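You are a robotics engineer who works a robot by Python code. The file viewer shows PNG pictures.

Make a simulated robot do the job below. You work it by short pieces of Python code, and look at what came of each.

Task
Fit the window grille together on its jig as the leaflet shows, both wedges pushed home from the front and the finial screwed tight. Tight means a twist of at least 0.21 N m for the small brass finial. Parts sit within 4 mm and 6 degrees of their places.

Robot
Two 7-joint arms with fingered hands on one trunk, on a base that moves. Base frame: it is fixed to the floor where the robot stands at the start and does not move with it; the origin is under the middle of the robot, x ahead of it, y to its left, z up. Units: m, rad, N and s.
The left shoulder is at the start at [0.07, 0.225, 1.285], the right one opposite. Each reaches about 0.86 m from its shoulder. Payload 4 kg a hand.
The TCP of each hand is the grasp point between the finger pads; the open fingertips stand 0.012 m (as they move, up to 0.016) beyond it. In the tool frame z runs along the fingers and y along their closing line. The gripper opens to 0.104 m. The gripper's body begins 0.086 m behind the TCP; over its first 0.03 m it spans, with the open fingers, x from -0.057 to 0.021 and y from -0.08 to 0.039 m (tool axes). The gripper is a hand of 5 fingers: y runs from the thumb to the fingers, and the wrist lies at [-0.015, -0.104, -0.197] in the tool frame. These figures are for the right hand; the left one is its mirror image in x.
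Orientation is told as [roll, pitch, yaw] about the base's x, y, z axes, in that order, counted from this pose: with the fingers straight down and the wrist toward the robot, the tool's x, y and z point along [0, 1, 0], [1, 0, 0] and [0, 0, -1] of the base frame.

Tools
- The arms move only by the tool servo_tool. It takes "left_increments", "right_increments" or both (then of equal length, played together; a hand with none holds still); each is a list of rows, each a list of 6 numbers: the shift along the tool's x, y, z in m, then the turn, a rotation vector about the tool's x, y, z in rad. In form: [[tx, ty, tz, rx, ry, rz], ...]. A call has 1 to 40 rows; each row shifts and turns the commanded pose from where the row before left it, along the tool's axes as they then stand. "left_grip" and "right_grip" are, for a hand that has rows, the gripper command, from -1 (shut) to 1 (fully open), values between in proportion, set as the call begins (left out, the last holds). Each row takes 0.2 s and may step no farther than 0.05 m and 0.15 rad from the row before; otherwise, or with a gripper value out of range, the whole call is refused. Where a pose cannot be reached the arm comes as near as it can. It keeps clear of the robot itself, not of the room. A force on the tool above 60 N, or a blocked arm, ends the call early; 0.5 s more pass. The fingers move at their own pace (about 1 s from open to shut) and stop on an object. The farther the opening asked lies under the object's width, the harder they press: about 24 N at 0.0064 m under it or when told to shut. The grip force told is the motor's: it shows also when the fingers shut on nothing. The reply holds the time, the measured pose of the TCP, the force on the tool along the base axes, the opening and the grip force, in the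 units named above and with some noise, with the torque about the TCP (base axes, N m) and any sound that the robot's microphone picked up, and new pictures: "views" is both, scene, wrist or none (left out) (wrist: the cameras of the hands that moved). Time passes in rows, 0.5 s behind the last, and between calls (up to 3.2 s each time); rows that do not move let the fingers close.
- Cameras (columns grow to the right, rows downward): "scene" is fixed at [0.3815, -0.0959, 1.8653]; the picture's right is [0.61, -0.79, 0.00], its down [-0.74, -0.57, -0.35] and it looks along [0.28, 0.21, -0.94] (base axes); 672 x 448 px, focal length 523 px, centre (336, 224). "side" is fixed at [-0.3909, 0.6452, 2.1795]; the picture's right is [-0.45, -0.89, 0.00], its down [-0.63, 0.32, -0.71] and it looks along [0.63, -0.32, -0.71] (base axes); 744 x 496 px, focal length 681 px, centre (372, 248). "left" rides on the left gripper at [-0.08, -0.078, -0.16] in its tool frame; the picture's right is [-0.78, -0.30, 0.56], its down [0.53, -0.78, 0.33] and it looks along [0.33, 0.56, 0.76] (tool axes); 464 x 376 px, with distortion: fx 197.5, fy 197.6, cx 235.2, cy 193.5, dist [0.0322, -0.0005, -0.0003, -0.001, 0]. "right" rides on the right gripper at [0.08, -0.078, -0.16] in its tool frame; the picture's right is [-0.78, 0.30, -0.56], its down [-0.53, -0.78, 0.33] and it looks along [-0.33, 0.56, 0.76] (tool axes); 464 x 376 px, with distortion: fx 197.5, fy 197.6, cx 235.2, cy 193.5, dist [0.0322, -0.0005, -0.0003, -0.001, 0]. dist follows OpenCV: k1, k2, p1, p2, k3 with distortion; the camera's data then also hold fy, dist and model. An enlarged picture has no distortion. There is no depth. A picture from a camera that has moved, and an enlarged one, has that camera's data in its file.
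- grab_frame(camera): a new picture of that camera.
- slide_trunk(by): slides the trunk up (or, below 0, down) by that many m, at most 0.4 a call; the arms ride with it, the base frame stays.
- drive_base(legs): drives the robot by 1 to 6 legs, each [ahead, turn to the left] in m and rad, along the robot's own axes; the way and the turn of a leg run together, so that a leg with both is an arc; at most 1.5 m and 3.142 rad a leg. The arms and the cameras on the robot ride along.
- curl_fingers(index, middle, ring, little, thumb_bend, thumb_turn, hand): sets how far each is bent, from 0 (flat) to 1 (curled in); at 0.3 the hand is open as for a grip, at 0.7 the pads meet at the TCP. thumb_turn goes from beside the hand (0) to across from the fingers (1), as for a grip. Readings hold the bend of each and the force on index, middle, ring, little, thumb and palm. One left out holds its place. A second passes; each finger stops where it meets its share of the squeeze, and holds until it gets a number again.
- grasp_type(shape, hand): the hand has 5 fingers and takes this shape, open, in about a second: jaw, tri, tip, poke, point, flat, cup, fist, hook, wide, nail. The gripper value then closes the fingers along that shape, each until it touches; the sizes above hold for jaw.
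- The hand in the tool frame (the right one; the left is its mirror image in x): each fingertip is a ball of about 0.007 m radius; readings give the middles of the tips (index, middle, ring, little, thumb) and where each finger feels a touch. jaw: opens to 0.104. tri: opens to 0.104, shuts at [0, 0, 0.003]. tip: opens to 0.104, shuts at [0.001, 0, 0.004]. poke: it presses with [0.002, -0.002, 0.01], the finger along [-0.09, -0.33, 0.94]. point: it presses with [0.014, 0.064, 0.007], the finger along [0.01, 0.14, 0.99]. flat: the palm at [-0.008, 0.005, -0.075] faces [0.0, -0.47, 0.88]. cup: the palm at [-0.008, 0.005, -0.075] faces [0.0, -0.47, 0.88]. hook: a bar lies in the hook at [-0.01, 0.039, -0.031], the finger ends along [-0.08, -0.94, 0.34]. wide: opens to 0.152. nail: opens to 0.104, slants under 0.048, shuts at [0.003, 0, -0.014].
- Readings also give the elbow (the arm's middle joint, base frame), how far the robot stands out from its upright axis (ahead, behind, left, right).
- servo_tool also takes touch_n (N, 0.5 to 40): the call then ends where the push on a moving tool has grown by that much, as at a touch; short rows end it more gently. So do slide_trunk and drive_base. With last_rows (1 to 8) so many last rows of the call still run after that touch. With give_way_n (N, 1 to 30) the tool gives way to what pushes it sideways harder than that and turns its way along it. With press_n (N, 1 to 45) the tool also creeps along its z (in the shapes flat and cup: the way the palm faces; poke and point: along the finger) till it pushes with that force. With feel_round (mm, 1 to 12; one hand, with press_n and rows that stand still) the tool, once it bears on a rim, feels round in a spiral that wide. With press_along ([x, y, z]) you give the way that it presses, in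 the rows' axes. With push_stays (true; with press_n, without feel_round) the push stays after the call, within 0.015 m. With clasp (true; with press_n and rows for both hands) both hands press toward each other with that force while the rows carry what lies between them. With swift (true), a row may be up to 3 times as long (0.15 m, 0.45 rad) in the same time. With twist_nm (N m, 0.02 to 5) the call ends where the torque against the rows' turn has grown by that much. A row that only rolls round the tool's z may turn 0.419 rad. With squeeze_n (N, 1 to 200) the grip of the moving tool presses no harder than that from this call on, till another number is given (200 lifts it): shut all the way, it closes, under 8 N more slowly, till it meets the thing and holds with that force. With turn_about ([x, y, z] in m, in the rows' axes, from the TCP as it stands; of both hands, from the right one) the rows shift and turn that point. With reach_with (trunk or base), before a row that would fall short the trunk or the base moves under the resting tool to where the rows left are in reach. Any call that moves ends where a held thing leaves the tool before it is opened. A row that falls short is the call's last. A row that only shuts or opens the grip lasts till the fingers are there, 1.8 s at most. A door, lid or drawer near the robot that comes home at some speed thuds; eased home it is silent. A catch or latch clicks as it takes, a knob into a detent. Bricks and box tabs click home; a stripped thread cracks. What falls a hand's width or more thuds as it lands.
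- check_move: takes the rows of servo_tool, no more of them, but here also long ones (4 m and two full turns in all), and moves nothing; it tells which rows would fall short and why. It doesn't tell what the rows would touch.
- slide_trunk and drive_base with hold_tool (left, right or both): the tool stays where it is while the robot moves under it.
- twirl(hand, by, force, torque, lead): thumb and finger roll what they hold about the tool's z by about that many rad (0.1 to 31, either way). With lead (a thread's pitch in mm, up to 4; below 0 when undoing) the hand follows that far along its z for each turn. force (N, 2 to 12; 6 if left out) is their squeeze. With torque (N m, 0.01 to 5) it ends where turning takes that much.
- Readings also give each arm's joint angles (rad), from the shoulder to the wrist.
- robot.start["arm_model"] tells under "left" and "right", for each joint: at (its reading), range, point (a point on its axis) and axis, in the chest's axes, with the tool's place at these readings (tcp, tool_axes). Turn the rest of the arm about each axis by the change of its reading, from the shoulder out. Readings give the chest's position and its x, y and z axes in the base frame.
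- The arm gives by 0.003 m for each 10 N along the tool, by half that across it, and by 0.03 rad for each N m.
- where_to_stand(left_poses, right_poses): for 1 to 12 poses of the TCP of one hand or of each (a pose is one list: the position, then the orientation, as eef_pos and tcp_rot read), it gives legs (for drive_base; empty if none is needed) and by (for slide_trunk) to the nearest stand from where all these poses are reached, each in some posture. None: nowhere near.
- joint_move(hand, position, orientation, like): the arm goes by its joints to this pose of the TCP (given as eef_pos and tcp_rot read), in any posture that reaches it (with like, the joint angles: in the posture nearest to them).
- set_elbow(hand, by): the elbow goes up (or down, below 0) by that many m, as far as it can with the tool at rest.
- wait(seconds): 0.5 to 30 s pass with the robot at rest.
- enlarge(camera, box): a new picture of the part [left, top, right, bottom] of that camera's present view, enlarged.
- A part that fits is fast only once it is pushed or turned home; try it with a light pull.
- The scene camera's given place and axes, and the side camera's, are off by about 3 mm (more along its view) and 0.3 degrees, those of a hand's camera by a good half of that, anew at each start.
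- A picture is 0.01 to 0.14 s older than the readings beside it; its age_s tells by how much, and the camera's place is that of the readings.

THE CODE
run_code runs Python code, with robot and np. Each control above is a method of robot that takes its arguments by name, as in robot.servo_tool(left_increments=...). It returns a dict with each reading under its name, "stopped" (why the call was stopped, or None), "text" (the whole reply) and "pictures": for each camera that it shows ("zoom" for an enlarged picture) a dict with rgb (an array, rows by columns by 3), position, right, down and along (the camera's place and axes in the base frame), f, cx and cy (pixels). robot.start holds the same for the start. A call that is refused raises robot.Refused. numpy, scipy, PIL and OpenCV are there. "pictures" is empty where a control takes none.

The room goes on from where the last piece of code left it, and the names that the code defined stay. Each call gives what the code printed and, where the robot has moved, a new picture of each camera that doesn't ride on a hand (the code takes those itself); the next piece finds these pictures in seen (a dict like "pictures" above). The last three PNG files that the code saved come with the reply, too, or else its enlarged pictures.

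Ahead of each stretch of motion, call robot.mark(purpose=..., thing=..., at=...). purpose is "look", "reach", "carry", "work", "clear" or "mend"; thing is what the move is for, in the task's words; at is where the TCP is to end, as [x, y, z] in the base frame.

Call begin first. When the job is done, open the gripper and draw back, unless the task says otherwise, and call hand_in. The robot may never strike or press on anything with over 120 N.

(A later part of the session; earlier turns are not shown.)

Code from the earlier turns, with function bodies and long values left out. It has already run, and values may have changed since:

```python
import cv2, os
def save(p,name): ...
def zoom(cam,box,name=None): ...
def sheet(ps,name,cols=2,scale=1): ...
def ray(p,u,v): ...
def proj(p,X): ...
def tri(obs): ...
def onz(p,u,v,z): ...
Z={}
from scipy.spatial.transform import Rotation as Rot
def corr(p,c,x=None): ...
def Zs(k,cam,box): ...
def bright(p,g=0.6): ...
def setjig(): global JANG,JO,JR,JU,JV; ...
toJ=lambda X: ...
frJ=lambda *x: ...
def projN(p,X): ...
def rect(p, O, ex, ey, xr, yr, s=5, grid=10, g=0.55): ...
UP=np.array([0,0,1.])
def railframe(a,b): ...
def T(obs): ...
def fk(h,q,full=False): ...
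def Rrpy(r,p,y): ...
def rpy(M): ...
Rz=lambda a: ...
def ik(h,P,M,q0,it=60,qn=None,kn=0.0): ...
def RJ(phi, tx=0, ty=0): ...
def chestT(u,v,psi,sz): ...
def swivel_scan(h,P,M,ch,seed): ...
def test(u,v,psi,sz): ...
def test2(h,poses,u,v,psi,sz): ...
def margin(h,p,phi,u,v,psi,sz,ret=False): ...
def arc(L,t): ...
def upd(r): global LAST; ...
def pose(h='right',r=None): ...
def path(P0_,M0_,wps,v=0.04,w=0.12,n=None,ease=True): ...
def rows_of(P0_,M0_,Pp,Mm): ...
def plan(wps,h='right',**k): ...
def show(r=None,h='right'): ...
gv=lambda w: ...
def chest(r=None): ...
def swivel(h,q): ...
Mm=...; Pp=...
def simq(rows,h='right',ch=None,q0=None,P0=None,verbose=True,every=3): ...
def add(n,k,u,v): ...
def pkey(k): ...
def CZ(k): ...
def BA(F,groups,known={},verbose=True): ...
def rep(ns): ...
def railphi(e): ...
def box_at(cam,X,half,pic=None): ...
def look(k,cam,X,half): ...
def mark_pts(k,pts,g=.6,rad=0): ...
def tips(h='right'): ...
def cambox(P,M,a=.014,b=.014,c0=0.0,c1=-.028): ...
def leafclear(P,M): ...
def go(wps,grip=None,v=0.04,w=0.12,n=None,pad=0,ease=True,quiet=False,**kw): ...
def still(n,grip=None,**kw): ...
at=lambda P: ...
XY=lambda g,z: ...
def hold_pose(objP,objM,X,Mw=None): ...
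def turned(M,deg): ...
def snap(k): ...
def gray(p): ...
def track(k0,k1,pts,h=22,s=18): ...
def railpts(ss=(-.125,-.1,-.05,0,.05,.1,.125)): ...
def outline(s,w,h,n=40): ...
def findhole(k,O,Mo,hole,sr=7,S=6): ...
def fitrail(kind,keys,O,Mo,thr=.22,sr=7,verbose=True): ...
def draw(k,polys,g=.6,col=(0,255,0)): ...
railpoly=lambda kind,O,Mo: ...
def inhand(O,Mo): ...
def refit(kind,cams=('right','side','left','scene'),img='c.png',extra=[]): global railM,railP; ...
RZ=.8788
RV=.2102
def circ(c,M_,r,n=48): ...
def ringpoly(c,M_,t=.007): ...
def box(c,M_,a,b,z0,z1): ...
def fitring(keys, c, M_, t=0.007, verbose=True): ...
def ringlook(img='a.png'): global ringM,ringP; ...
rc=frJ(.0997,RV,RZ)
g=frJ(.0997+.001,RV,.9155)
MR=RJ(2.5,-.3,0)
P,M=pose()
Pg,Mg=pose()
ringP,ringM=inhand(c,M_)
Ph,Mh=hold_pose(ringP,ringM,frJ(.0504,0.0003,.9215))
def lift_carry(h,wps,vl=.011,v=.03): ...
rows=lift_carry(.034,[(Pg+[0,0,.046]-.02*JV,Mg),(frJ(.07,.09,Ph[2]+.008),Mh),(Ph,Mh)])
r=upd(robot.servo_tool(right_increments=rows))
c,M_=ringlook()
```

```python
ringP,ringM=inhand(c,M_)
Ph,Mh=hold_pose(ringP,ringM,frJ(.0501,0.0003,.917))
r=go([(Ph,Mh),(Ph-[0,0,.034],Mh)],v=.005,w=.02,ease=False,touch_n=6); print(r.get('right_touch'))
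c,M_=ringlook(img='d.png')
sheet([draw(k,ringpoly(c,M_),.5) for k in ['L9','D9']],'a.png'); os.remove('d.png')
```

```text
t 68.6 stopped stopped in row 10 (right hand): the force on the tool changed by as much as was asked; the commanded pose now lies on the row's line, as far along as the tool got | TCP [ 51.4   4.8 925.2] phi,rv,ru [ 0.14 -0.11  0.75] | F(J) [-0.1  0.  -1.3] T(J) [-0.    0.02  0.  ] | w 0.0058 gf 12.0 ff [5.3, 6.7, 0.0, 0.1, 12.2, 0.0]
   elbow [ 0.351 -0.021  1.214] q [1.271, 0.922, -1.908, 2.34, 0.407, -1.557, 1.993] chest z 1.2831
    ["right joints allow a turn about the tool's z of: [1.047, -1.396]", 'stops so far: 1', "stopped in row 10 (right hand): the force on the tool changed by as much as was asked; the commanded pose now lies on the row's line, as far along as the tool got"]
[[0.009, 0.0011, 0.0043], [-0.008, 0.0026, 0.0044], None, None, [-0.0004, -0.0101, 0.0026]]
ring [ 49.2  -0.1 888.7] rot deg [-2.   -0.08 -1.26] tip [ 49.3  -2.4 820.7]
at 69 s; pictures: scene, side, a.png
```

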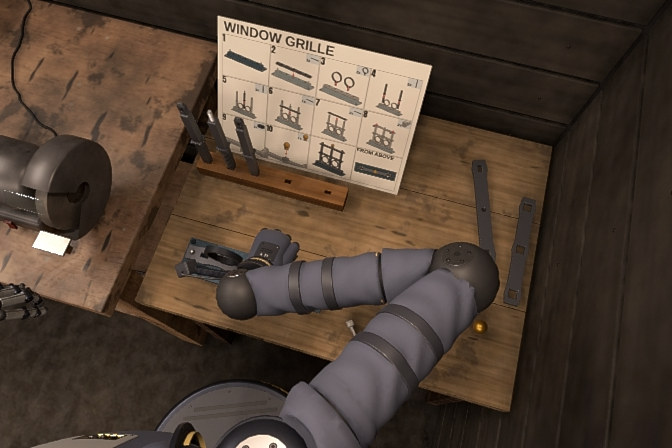

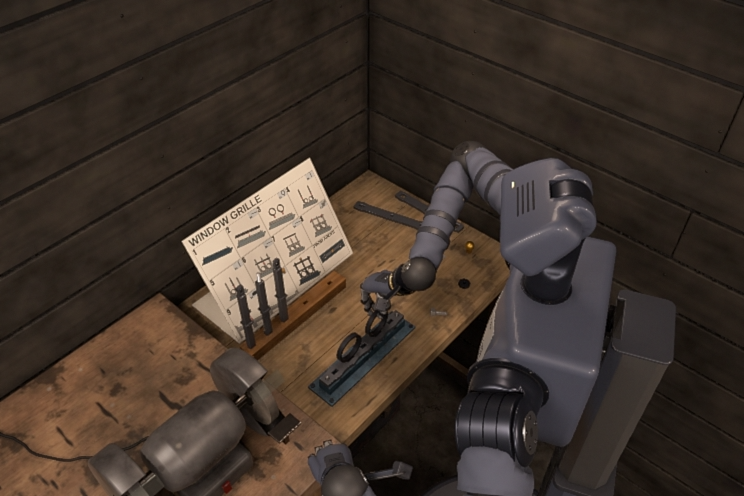

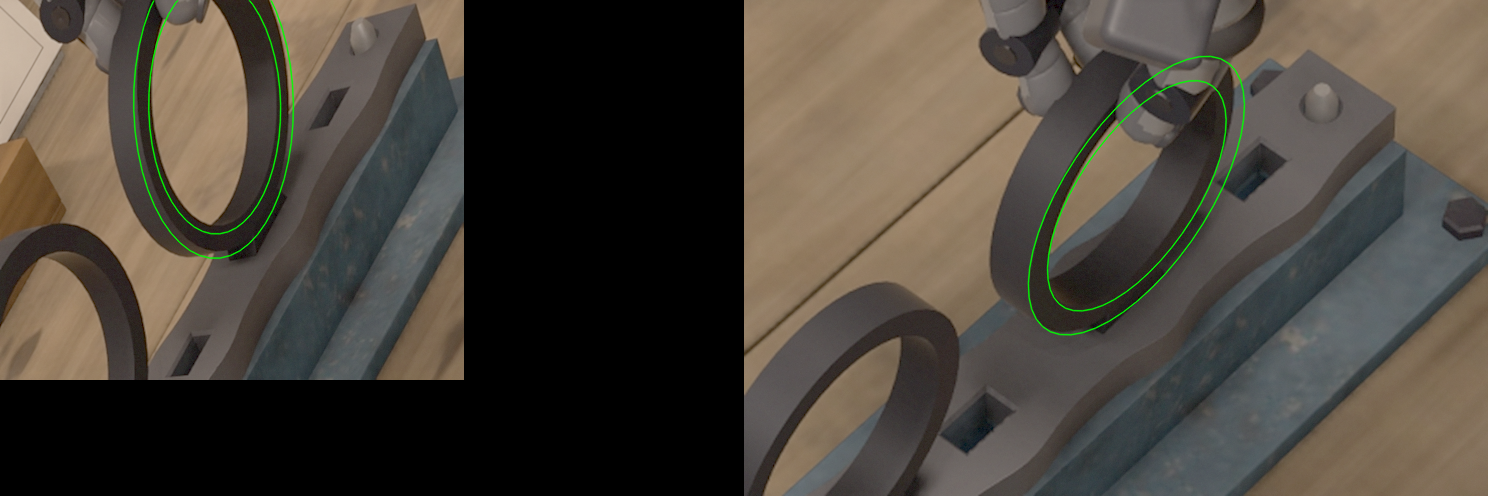

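```python
P,M=pose()
robot.mark(purpose='clear',thing='second ring',at=at(P+[0,0,.135]))
r=still(2,grip=gv(.038))
r=upd(robot.slide_trunk(by=.135)); show(r)
rep(['b1top','b3top','stud','b1shFL','b1shFR','b2shFL','b2shFR','b3shFL','b3shFR','b3coFL','b3coFR','b3baFL','b3baFR','b1hole'])
g=frJ(-.174,.2105,1.021)
wps=[(frJ(-.08,.12,1.085),RJ(0)),(XY(g,1.085)-.004*JV,RJ(0)),(XY(g,1.06),RJ(0)),(g,RJ(0))]
rows=plan(wps); o=simq(rows,every=3); print(robot.check_move(right_increments=rows)['text'])
Zs('S_b','scene',[168,92,280,187]); Zs('D_b','side',[215,250,320,360])
sheet([rect(CZ(k),frJ(0,.203,0),JU,UP,(-195,-45),(825,1070),s=4) for k in ['S_b','D_b','R_bars2']],'a.png',cols=3)
```

```text
t 70.3 stopped None | TCP [ 51.7   4.2 924.7] phi,rv,ru [ 0.14 -0.11  0.75] | F(J) [ 0.4 -1.  -0.2] T(J) [-0.02  0.01  0.03] | w 0.0368 gf 0.1 ff [0.0, 0.0, 0.0, 0.0, 0.1, 0.1]
   elbow [ 0.352 -0.02   1.214] q [1.269, 0.922, -1.909, 2.342, 0.403, -1.557, 1.995] chest z 1.2832
    ["right joints allow a turn about the tool's z of: [1.047, -1.396]", 'stops so far: 1']
t 72.6 stopped None | TCP [  51.     4.4 1057.8] phi,rv,ru [ 0.14 -0.11  0.75] | F(J) [ 0.1  0.3 -0.4] T(J) [-0.01  0.02  0.03] | w 0.0368 gf 0.1 ff [0.1, 0.0, 0.0, 0.0, 0.1, 0.1]
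   elbow [ 0.35  -0.022  1.347] q [1.272, 0.92, -1.916, 2.339, 0.401, -1.555, 1.998] chest z 1.417
    ['stops so far: 1']
b1top [-174.2  209.8 1056.8] [0.5, 0.8, 0.8, 1.0]
b3top [ -64.7  209.6 1056.9] [0.2, 0.2]
stud [-119.9  208.7 1053.6] [1.2, 0.4, 1.0, 1.7]
b1shFL [-181.8  202.7 1024.9] [0.7, 0.2, 0.6]
b1shFR [-166.9  202.6 1024.8] [0.6, 0.5, 0.2]
b2shFL [-127.3  202.1 1024.9] [0.4, 0.4]
b2shFR [-112.3  202.  1024.8] [0.5, 0.1, 0.4]
b3shFL [ -72.  203. 1025.] [0.1, 0.1]
b3shFR [ -57.1  203.  1024.9] [0.2, 0.2]
b3coFL [-76.  198.4 928.4] [0.4, 0.4]
b3coFR [-53.9 198.8 928.5] [0.4, 0.4]
b3baFL [-73.  202.2 835.5] [1.2, 0.4, 1.5]
b3baFR [-57.6 202.3 835.5] [0.2, 0.4, 0.3]
b1hole [-175.2  206.  1040.5] [0.5, 0.2, 0.5, 0.1]
   0 tcp [0.043 0.011 1.06 ] elb [ 0.344 -0.015  1.348] umax 0.368 sw 96 q [ 1.28  0.9  -1.9   2.31  0.43 -1.55  1.99] err 0.0
   3 tcp [-0.031  0.076  1.08 ] elb [0.281 0.012 1.357] umax 0.294 sw 94 q [ 1.36  0.7  -1.8   2.03  0.62 -1.5   1.87] err 0.0
   6 tcp [-0.12   0.154  1.085] elb [0.195 0.024 1.358] umax 0.202 sw 93 q [ 1.39  0.44 -1.73  1.57  0.74 -1.37  1.7 ] err 0.0
   9 tcp [-0.174  0.21   1.058] elb [0.125 0.013 1.341] umax 0.13 sw 93 q [ 1.35  0.22 -1.72  1.13  0.78 -1.2   1.54] err 0.0
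   11 tcp [-0.174  0.21   1.021] elb [0.116 0.006 1.322] umax 0.123 sw 93 q [ 1.29  0.19 -1.74  1.05  0.74 -1.14  1.55] err 0.0
every row is in reach
right fingertips at the last pose, as now bent (base frame): [[0.66, 0.47, 1.019], [0.666, 0.454, 1.019], [0.641, 0.426, 1.079], [0.644, 0.416, 1.085], [0.614, 0.442, 1.02]]
at 73 s; pictures: scene, side, a.png
```

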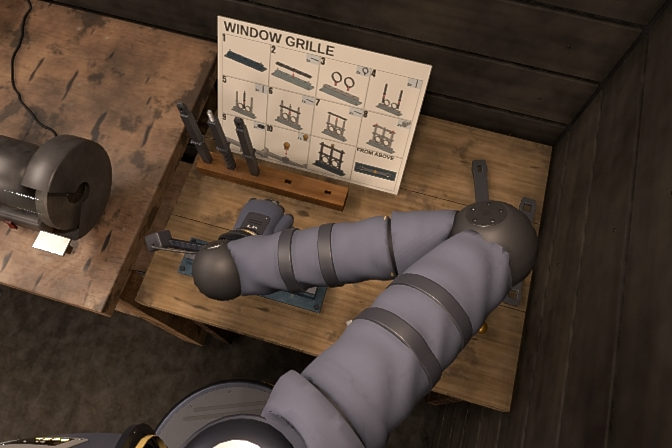

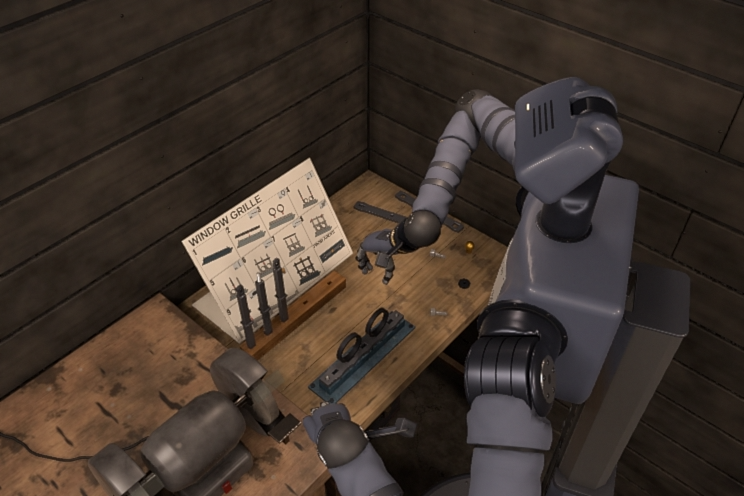

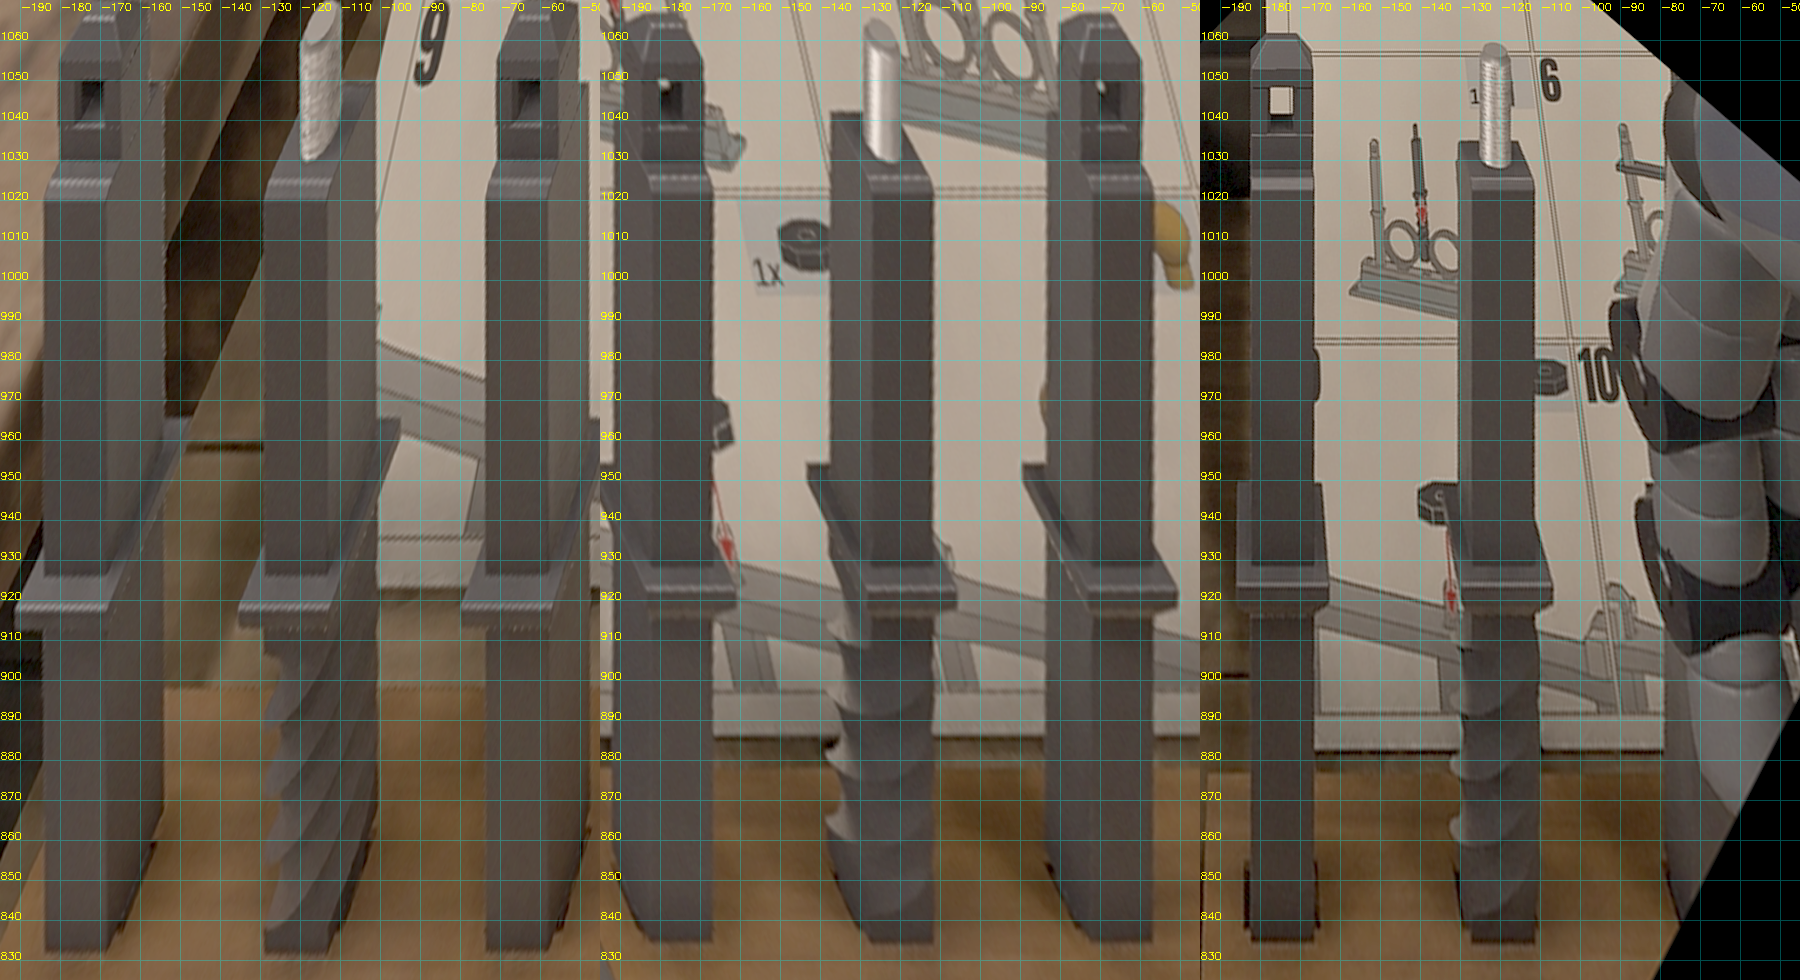

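```python
def baredges(kind='outer',tl=.025,upper_only=False):
    a=.008; E=[]
    def seg(p,q): E.append(np.array([p,q],float))
    for x,y in [(-a,-a),(a,-a),(-a,a)]:
        seg((x,y,.100),(x,y,.165))
        if kind=='outer': seg((x,y,.002),(x,y,.07))
    b=.0118
    seg((-b,-b,.0935),(b,-b,.0935)); seg((-b,-b,.0935),(-b,b,.0935))
    seg((-a,-a,0),(a,-a,0))
    return E
def barpoly(c,M_,kind='outer',tl=.025):
    P_=[c+e@M_.T for e in baredges(kind)]
    P_+=box(c,M_,.0075,.004,-tl,0)
    P_.append(c+np.array([[-.008,.008,.19],[-.008,-.008,.19],[.008,-.008,.19]])@M_.T)
    return P_
g=frJ(-.1755,.2115,1.020); MR=RJ(1,0,0)
robot.mark(purpose='reach',thing='left outer bar',at=at(g))
r=go([(frJ(-.08,.12,1.085),MR),(XY(g,1.085)-.004*JV,MR),(XY(g,1.06),MR),(g,MR)],pad=1)
bc=frJ(-.175,.210,.8354)
look('R9','right',bc+[0,0,.17],60); look('D9','side',bc+[0,0,.19],30); look('S9','scene',bc+[0,0,.19],28); look('L9','left',bc+[0,0,.19],30)
sheet([draw(k,barpoly(bc,JR)+[t+outline(0,2,None) for t in tips()],.5) for k in ['R9','L9','D9','S9']],'a.png')
print([toJ(t).round(4) for t in tips()])
```

```text
t 75.7 stopped None | TCP [-173.6  211.1 1022.2] phi,rv,ru [ 0.6  -0.17  0.  ] | F(J) [-0.7 -0.1  0. ] T(J) [-0.02 -0.    0.02] | w 0.037 gf 0.0 ff [0.0, 0.1, 0.0, 0.1, 0.1, 0.1]
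   elbow [0.118 0.006 1.322] q [1.279, 0.188, -1.724, 1.04, 0.733, -1.138, 1.531] chest z 1.4166
    ["right joints allow a turn about the tool's z of: [0.698, -0.873]", 'stops so far: 1']
[array([-0.1829,  0.2373,  1.0172]), array([-0.1663,  0.2373,  1.018 ]), array([-0.1489,  0.2039,  1.0779]), array([-0.1387,  0.2028,  1.0846]), array([-0.1733,  0.1839,  1.0193])]
at 76 s; pictures: scene, side, a.png
```

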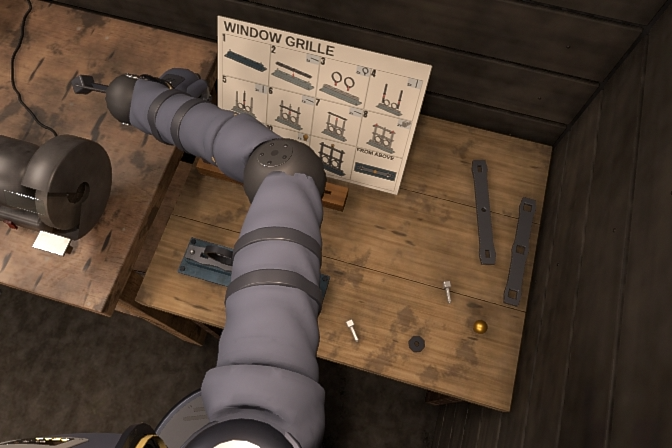

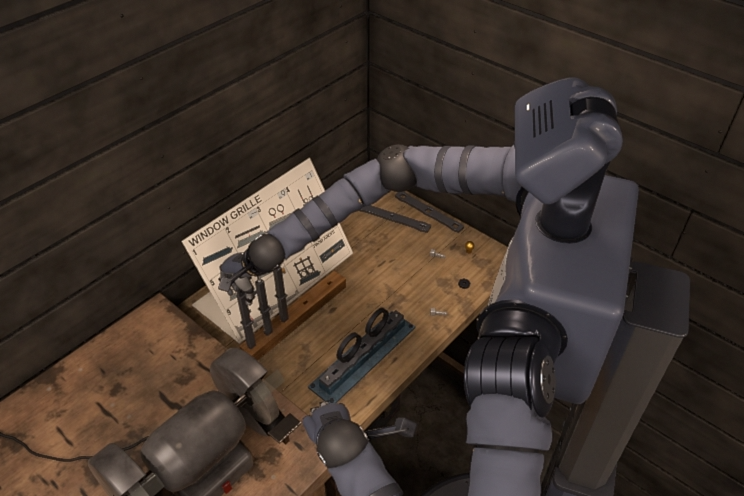

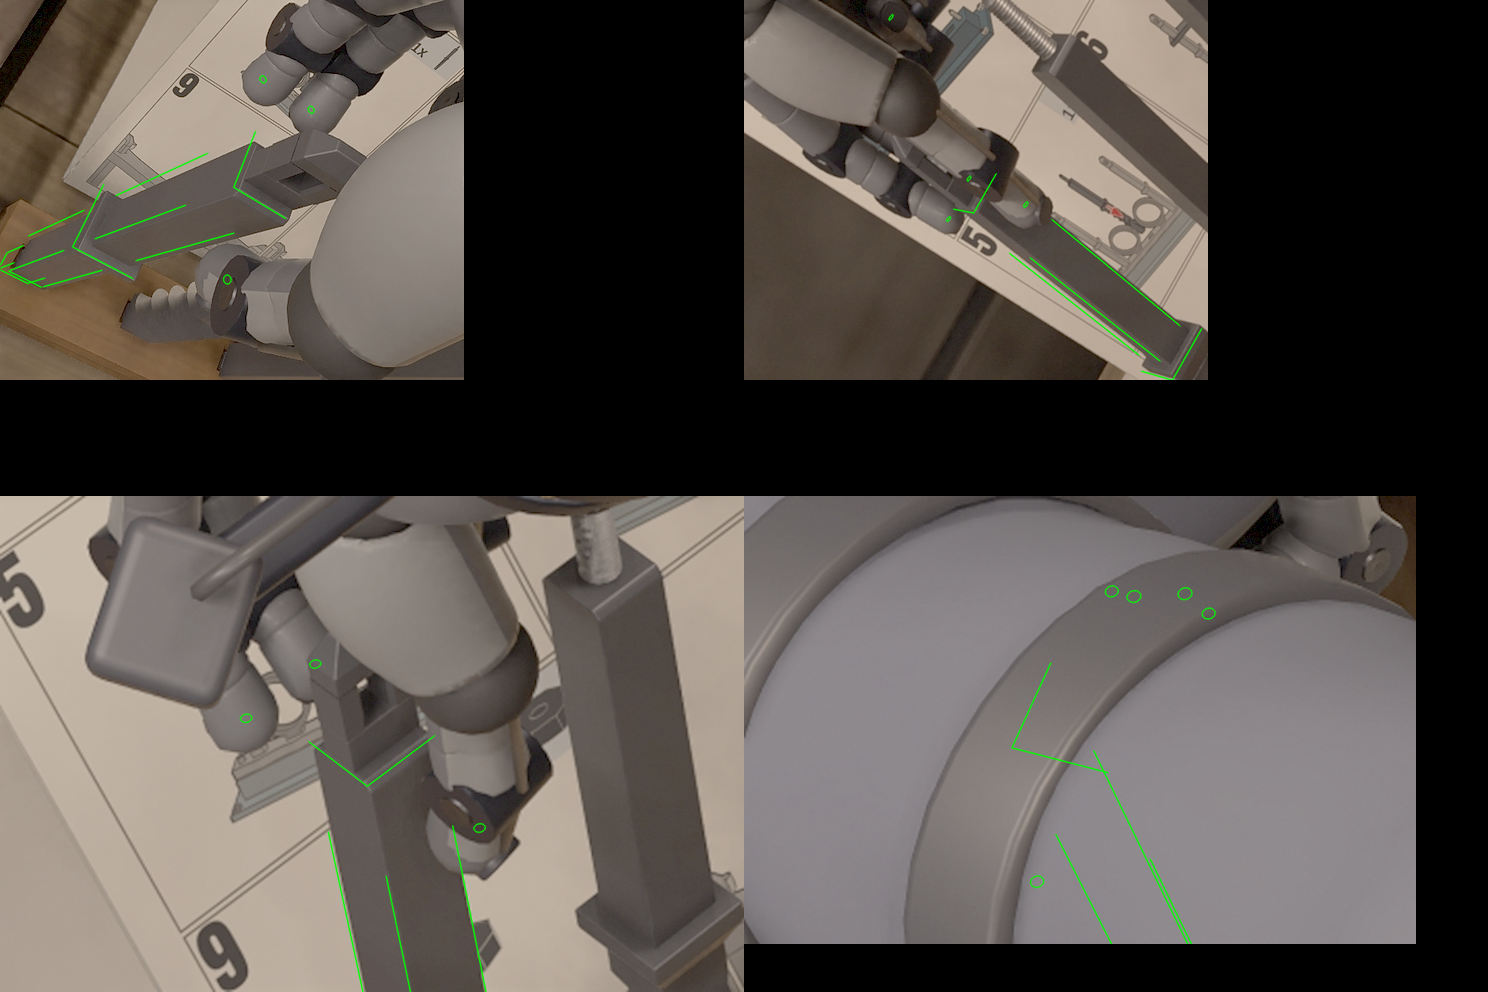

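```python
P,M=pose()
r=go([(P-[0,0,.0015],M)],n=1,ease=False,pad=6,grip=-1,squeeze_n=16); print(r['right_fingertips'],r.get('right_touch'))
if r['right_finger forces'][4]<10: r=upd(robot.wait(seconds=.5)); show(r)
assert min(r['right_finger forces'][0]+r['right_finger forces'][1],r['right_finger forces'][4])>8
Pg,Mg=pose(); barP,barM=inhand(bc,JR)
robot.mark(purpose='carry',thing='left outer bar',at=at(frJ(-.1,0,1.03)))
r=go([(Pg+[0,0,.044],Mg)],v=.010,pad=1); print(r['right_fingertips'],r.get('right_touch'))
P,M=pose(); c=P+M@barP; M_=M@barM
look('R9','right',c+[0,0,.10],60); look('D9','side',c+[0,0,.06],60); look('L9','left',c+[0,0,.06],55); look('D8','side',c,22)
sheet([draw(k,barpoly(c,M_),.5) for k in ['R9','L9','D9','D8']],'a.png')
```

```text
t 77.6 stopped None | TCP [-174.8  212.8 1019.4] phi,rv,ru [ 0.6  -0.17  0.  ] | F(J) [0.2 0.2 0.3] T(J) [ 0.03  0.02 -0.04] | w 0.0081 gf 15.9 ff [7.8, 6.7, 0.1, 0.1, 15.1, 0.0]
   elbow [0.115 0.006 1.318] q [1.276, 0.185, -1.724, 1.033, 0.73, -1.134, 1.531] chest z 1.4166
    ["right joints allow a turn about the tool's z of: [0.698, -0.873]", 'stops so far: 1']
[[0.0101, 0.0098, 0.0041], [-0.0085, 0.0099, 0.0033], [-0.0248, -0.0077, -0.0621], [-0.0365, -0.0076, -0.0673], [-0.0007, -0.0149, 0.0032]] [[0.0078, 0.0057, 0.0044], [-0.0077, 0.0047, 0.0035], None, None, [0.0006, -0.0103, 0.0034]]
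t 79.5 stopped None | TCP [-176.   213.  1063.7] phi,rv,ru [ 0.6  -0.17  0.  ] | F(J) [-0.  -0.3 -5.3] T(J) [ 0.03 -0.   -0.01] | w 0.0081 gf 16.6 ff [5.4, 11.4, 0.0, 0.0, 12.5, 0.0]
   elbow [0.127 0.014 1.344] q [1.349, 0.222, -1.707, 1.126, 0.778, -1.208, 1.517] chest z 1.4173
    ["right joints allow a turn about the tool's z of: [0.873, -1.745]", 'stops so far: 1']
[[0.0074, 0.0059, 0.0019], [-0.0098, 0.0111, 0.0042], [-0.0249, -0.0048, -0.0647], [-0.037, -0.005, -0.07], [0.0012, -0.0125, 0.0024]] [[0.0036, 0.0038, 0.0029], [-0.0074, 0.0082, 0.0037], None, None, [-0.0005, -0.0071, 0.0017]]
at 80 s; pictures: scene, side, a.png
```

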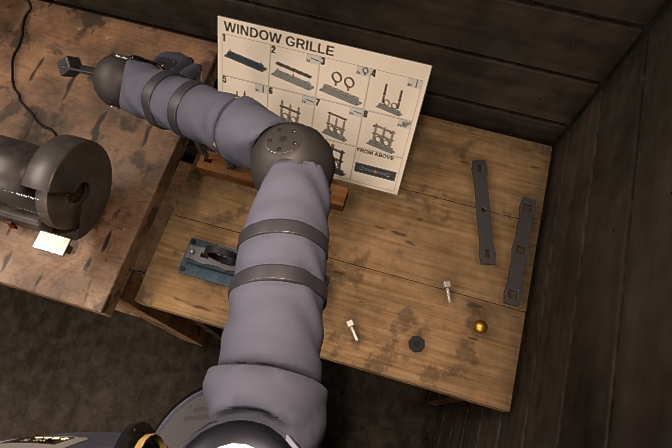

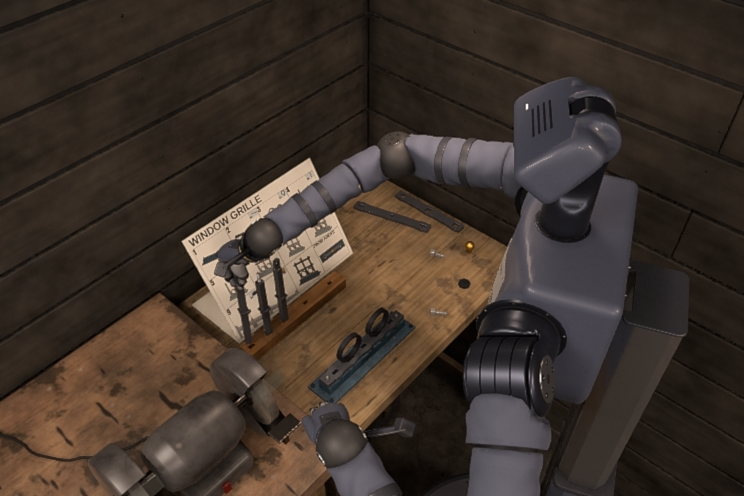

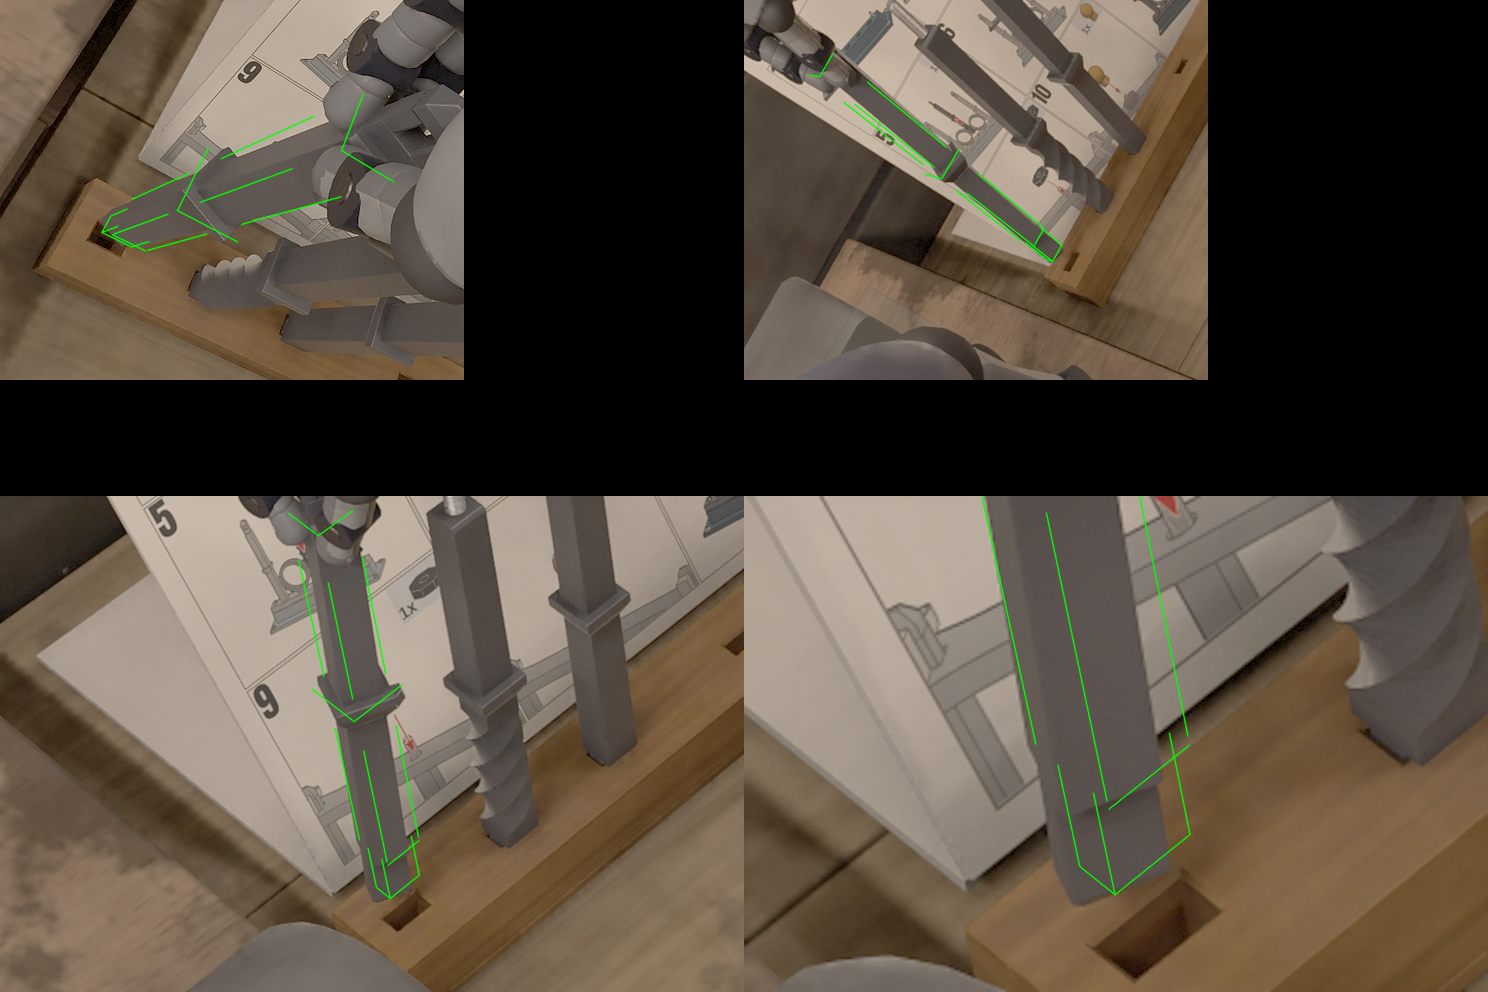

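```python
from scipy.ndimage import map_coordinates
from scipy.optimize import minimize
def boxmodel(cx,cy,a,b,z0,z1,vert=(0,1),caps='t'):
    # edges with their two face normals
    E=[]; za=z0+(z1-z0)*vert[0]; zb=z0+(z1-z0)*vert[1]
    for sx in(-1,1):
        for sy in(-1,1): E.append(([cx+sx*a,cy+sy*b,za],[cx+sx*a,cy+sy*b,zb],[sx,0,0],[0,sy,0]))
    for cap,z,nz in (('t',z1,1),('b',z0,-1)):
        if cap in caps:
            for s in(-1,1):
                E.append(([cx-a,cy+s*b,z],[cx+a,cy+s*b,z],[0,s,0],[0,0,nz])); E.append(([cx+s*a,cy-b,z],[cx+s*a,cy+b,z],[s,0,0],[0,0,nz]))
    return E
def barmodel(kind='outer',tenon=True):
    E=boxmodel(0,0,.0078,.0078,.098,.165,caps='')+boxmodel(0,0,.0116,.0116,.0885,.0935,caps='tb')
    if kind=='outer': E+=boxmodel(0,0,.0078,.0078,0,.07,caps='b')
    else: E+=boxmodel(0,0,.0078,.0078,0,.008,caps='b')
    if tenon: E+=boxmodel(0,0,.0078,.0039,-.024,-.004,caps='')+boxmodel(0,0,.007,.0032,-.026,-.0255,caps='b')[4:]
    return E
def visible(E,c,M_,p):
    out=[]
    for a,b,n1,n2 in E:
        m=c+M_@((np.array(a)+b)/2); d=p['position']-m
        if d@(M_@n1)>0 or d@(M_@n2)>0: out.append(np.array([a,b],float))
    return out
def fitmodel(E,keys,c,M_,piv,starts=[np.zeros(6)],L=.1,Lz=.011,sigs=(4,2,.7),prior=(3e-4,)*6,wts=None):
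    G={};cs={k:CZ(k) for k in keys}; piv=np.array(piv,float)
    for k in keys:
        g=np.log(cv2.GaussianBlur(np.asarray(Z[k]['rgb']).astype(np.float32),(0,0),.9)+6)
        gx,gy=cv2.Sobel(g,cv2.CV_32F,1,0),cv2.Sobel(g,cv2.CV_32F,0,1)
        J=np.stack([(gx*gx).sum(2),(gx*gy).sum(2),(gy*gy).sum(2)]); mag=J[0]+J[2]+1e-6
        G[k]=J/mag*np.minimum(mag**.25,.9)
    GG={sg:{k:[cv2.GaussianBlur(G[k][i],(0,0),sg) for i in range(3)] for k in keys} for sg in sigs}
    def get(x):
        M2=M_@Rot.from_rotvec([x[3]/1000/L,x[4]/1000/L,x[5]/1000/Lz]).as_matrix(); return c+M_@piv+x[:3]/1000-M2@piv,M2
    best=None
    for x in starts:
        x=np.array(x,float)
        for sg in sigs:
            c2,M2=get(x); S={}
            for k in keys:
                pts=[];dr=[]
                for e in visible(E,c2,M2,cs[k]):
                    l=np.linalg.norm(e[1]-e[0]); n=max(2,min(14,int(l/.002))); t=(np.arange(n)+.5)/n
                    pts.append(e[0]+t[:,None]*(e[1]-e[0])); dr.append(np.tile((e[1]-e[0])/l,(n,1)))
                pts=np.concatenate(pts);dr=np.concatenate(dr)
                u,v=projN(cs[k],c2+pts@M2.T); u2,v2=projN(cs[k],c2+(pts+.001*dr)@M2.T); nx,ny=v2-v,u-u2; nn=np.hypot(nx,ny)+1e-9
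                S[k]=(pts,nx/nn,ny/nn)
            def cost(x):
                c2,M2=get(x); s=0
                for k in keys:
                    pts,nx,ny=S[k]; u,v=projN(cs[k],c2+pts@M2.T); a,b,d=[map_coordinates(g,[v-.5,u-.5],order=1) for g in GG[sg][k]]
                    s+=(wts or {}).get(k,1)*(2*(a*nx*nx+2*b*nx*ny+d*ny*ny)-(a+d)).mean()
                return -s+np.dot(prior,x*x)
            o=minimize(cost,x,method='Powell',options=dict(xtol=.03,ftol=1e-3)); x=o.x
        if best is None or o.fun<best[0]: best=(o.fun,x)
    return get(best[1])+(best[0],)
def drawm(k,E,c,M_,extra=[],g=.5): return draw(k,[c+e@M_.T for e in visible(E,c,M_,CZ(k))]+extra,g)
def barrep(c,M_): print('base',(toJ(c)*1000).round(1),'tip',(toJ(c-M_[:,2]*.026)*1000).round(1),'shoulder',(toJ(c+M_[:,2]*.19)*1000).round(1),'rot(u,v,z)',np.degrees(Rot.from_matrix(JR.T@M_).as_euler('zyx'))[::-1].round(2))
EB=barmodel()
P,M=pose(); c=P+M@barP; M_=M@barM@Rz(np.radians(-25))
c,M_,f=fitmodel(EB,['R9','D9','L9','D8'],c,M_,[0,0,.09],starts=[np.zeros(6),[1,1,0,1,-2,0],[0,2,0,2,0,-1]],prior=(1e-4,1e-4,2e-3,1e-4,1e-4,1e-4)); print(f); barrep(c,M_)
sheet([drawm(k,EB,c,M_) for k in ['R9','L9','D9','D8']],'a.png')
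```

```text
-1.6374664966996793
base [-178.3  212.4  876.4] tip [-179.4  212.3  850.4] shoulder [-170.1  213.9 1066.2] rot(u,v,z) [ -0.43   2.48 -21.33]
at 80 s; pictures: a.png
```

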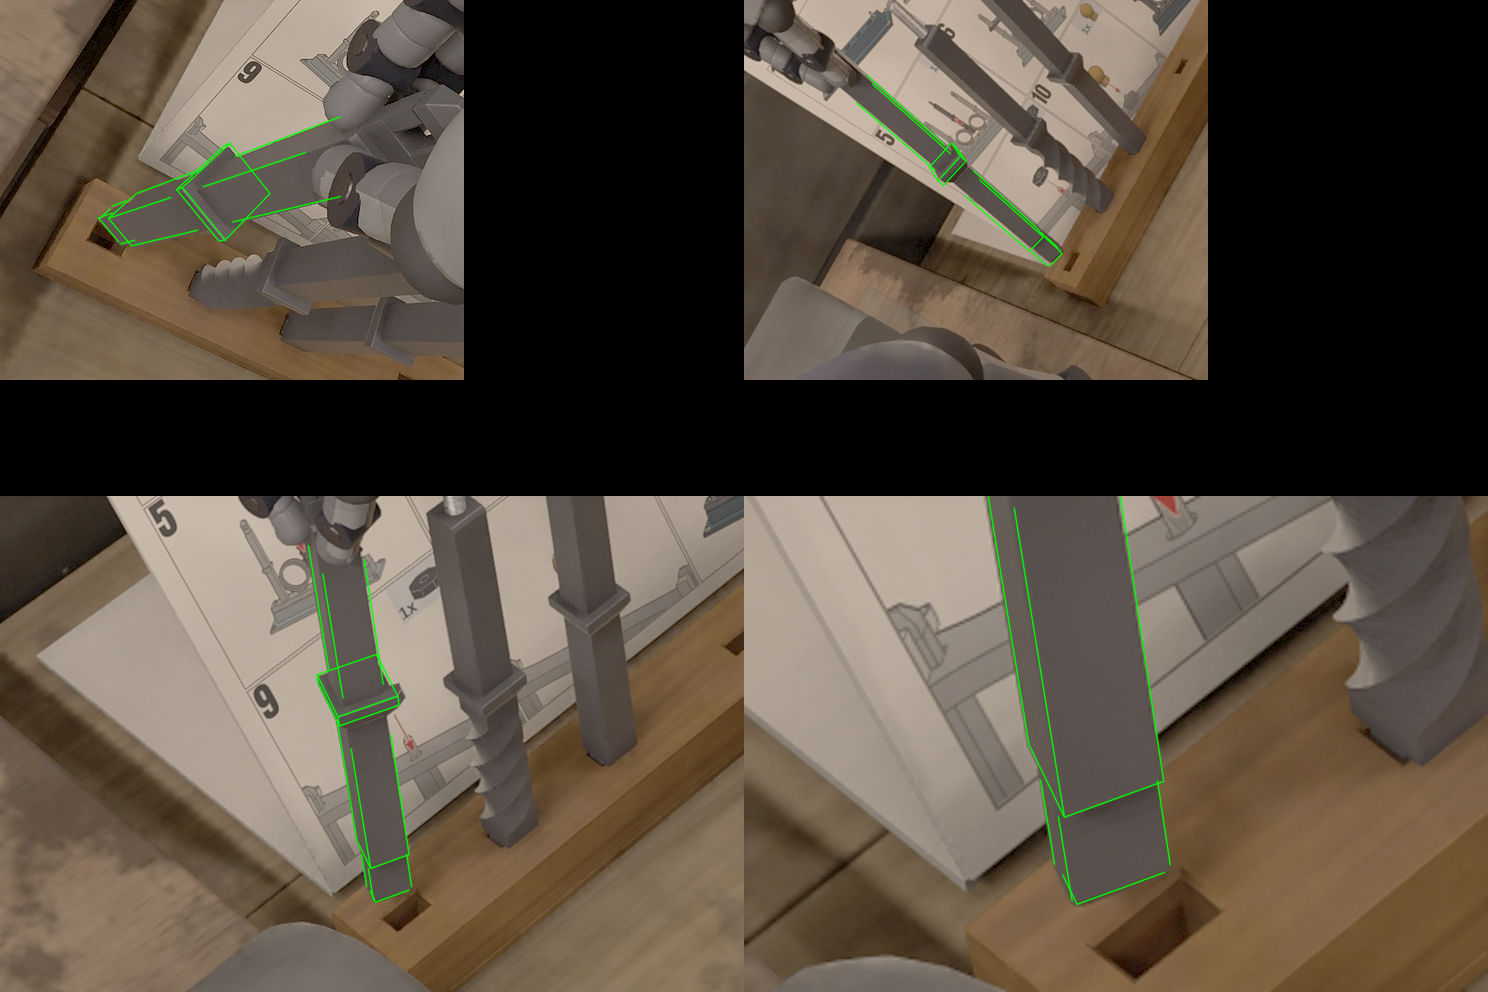

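```python
barP,barM=inhand(c,M_)
Ph,Mh=hold_pose(barP,barM,frJ(-.1015,0.0003,.845+.026+.010))
P,M=pose()
wps=[(P+[0,0,.010]-.03*JV+.003*JU,Rot.from_matrix([M,Mh]).mean([.8,.2]).as_matrix()),(Ph+[0,0,.008]+.06*JV-.014*JU,Mh),(Ph+[0,0,.002]+.014*JV-.005*JU,Mh),(Ph,Mh)]
rows=plan(wps,v=.022,w=.07); o=simq(rows,every=5)
r=upd(robot.servo_tool(right_increments=rows+[[0.]*6]*2)); show(r); print(r['right_fingertips'],r.get('right_touch'))
HS=railpoly('bot',frJ(.0004,.0003,.845),JR)
def barlook(E,img='a.png',keys=['R9','D9','L9','D8'],starts=[np.zeros(6),[1,1,0,1,-2,0],[-1,-1,0,-1,2,0]]):
    P,M=pose(); c=P+M@barP; M_=M@barM
    look('R9','right',c+[0,0,.08],55); look('D9','side',c+[0,0,.07],65); look('L9','left',c+[0,0,.06],75); look('D8','side',c,24)
    c,M_,f=fitmodel(E,keys,c,M_,[0,0,.09],starts=starts,prior=(1e-4,1e-4,2e-3,1e-4,1e-4,1e-4),wts={'L9':.5}); print(round(f,2)); barrep(c,M_)
    if img: sheet([drawm(k,E,c,M_,HS) for k in ['R9','L9','D9','D8']],img)
    return c,M_
c,M_=barlook(EB)
```

```text
0 tcp [-0.176  0.207  1.066] elb [0.128 0.015 1.344] umax 0.133 sw 93 q [ 1.35  0.23 -1.71  1.16  0.78 -1.22  1.52] err 0.0001
   5 tcp [-0.146  0.116  1.076] elb [0.188 0.024 1.354] umax 0.198 sw 94 q [ 1.38  0.42 -1.77  1.65  0.69 -1.3   1.59] err 0.0
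   10 tcp [-0.113  0.017  1.071] elb [0.215 0.021 1.347] umax 0.237 sw 93 q [ 1.35  0.5  -1.83  2.02  0.57 -1.43  1.7 ] err 0.0
   12 tcp [-0.107 -0.003  1.068] elb [0.215 0.02  1.342] umax 0.24 sw 92 q [ 1.34  0.49 -1.85  2.08  0.54 -1.48  1.75] err 0.0001
t 82.9 stopped None | TCP [-104.    -1.7 1068.2] phi,rv,ru [21.87 -1.98  1.23] | F(J) [ 0.5  0.1 -4.1] T(J) [-0.04 -0.    0.01] | w 0.0078 gf 16.3 ff [6.3, 16.1, 0.0, 0.1, 14.3, 0.0]
   elbow [0.221 0.018 1.34 ] q [1.333, 0.508, -1.836, 2.086, 0.545, -1.475, 1.74] chest z 1.4151
    ["right joints allow a turn about the tool's z of: [1.396, -1.222]", 'stops so far: 1']
[[0.0069, 0.0022, 0.0017], [-0.0105, 0.0112, 0.0044], [-0.0249, -0.0048, -0.0647], [-0.037, -0.005, -0.07], [-0.001, -0.0119, 0.0021]] [[0.0032, 0.0005, 0.0021], [-0.0091, 0.0075, 0.0045], None, None, [-0.0015, -0.0075, 0.0009]]
-1.63
base [-94.7   0.2 878.2] tip [-94.3   0.  852.2] shoulder [ -97.5    1.8 1068.1] rot(u,v,z) [-0.48 -0.85 -1.95]
at 83 s; pictures: scene, side, a.png
```

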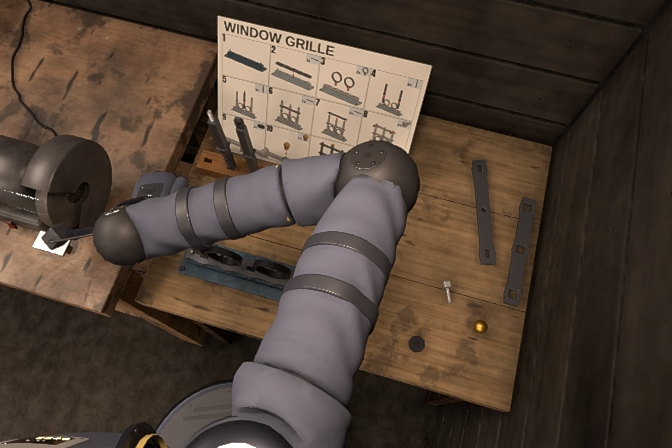

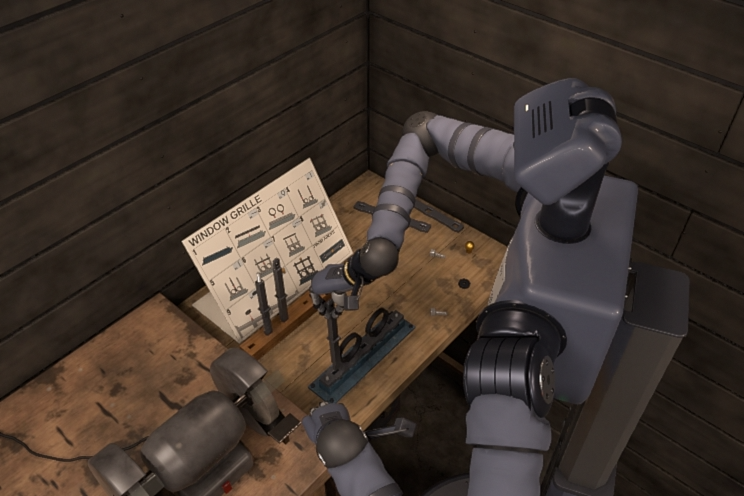

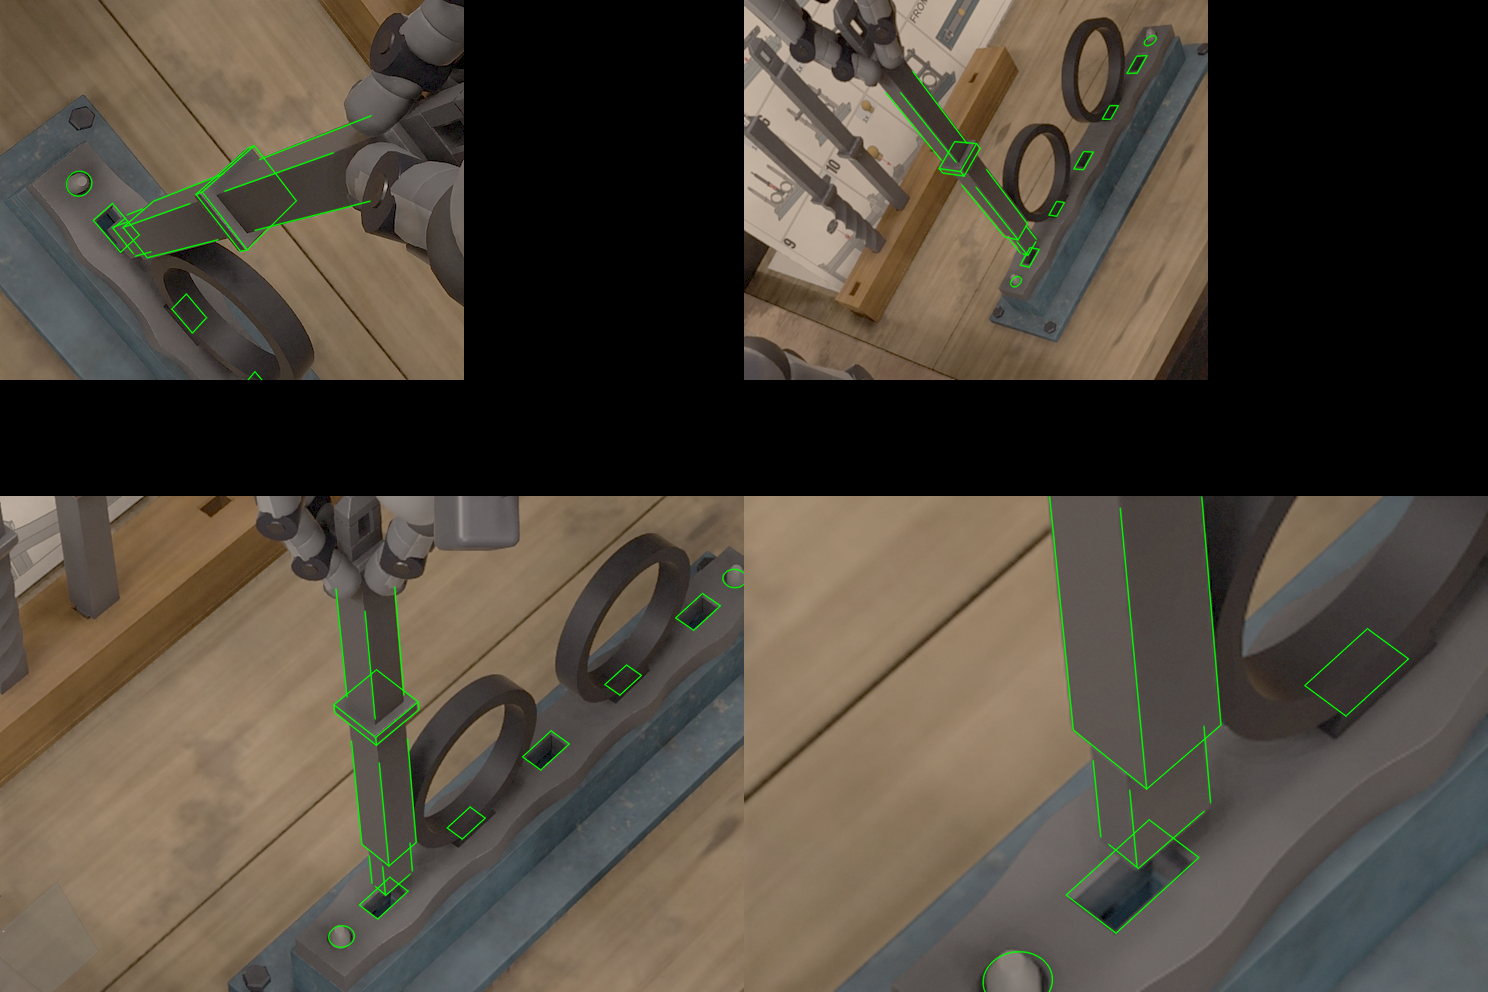

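```python
P,M=pose(); tip=c-M_[:,2]*.026; d=frJ(-.0996,.0003,0)-tip; d[2]=0
M2=Rz(np.radians(1.5))@M
r=go([(P+d-[0,0,.001],M2),(P+d-[0,0,.004],M2),(P+d-[0,0,.020],M2)],v=.004,w=.015,ease=False,touch_n=4); print(r['right_fingertips'],r.get('right_touch'))
barP,barM=M.T@(c-P),M.T@M_
EB2=barmodel(tenon=False)
c,M_=barlook(EB2)
```

```text
t 84.6 stopped stopped in row 6 (right hand): the force on the tool changed by as much as was asked; the commanded pose now lies on the row's line, as far along as the tool got | TCP [-110.8   -1.5 1061.5] phi,rv,ru [23.6  -2.27  1.24] | F(J) [ 0.4 -0.1 -1.8] T(J) [-0.01  0.03 -0.02] | w 0.0084 gf 15.3 ff [2.0, 12.9, 0.0, 0.0, 13.6, 0.0]
   elbow [0.216 0.018 1.337] q [1.332, 0.49, -1.85, 2.061, 0.539, -1.449, 1.723] chest z 1.4146
    ["right joints allow a turn about the tool's z of: [1.571, -1.222]", 'stops so far: 1', "stopped in row 6 (right hand): the force on the tool changed by as much as was asked; the commanded pose now lies on the row's line, as far along as the tool got"]
[[0.0077, 0.003, 0.0025], [-0.0132, 0.0099, 0.0025], [-0.0249, -0.0048, -0.0647], [-0.037, -0.005, -0.07], [0.0007, -0.0114, 0.0017]] [[0.0032, -0.0006, 0.0018], [-0.0107, 0.007, 0.0025], None, None, [-0.0021, -0.0063, 0.0018]]
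-1.7
base [-99.   -3.  871.7] tip [-98.3  -3.6 845.7] shoulder [-104.4    1.3 1061.6] rot(u,v,z) [-1.31 -1.61 -9.52]
at 85 s; pictures: scene, side, a.png
```

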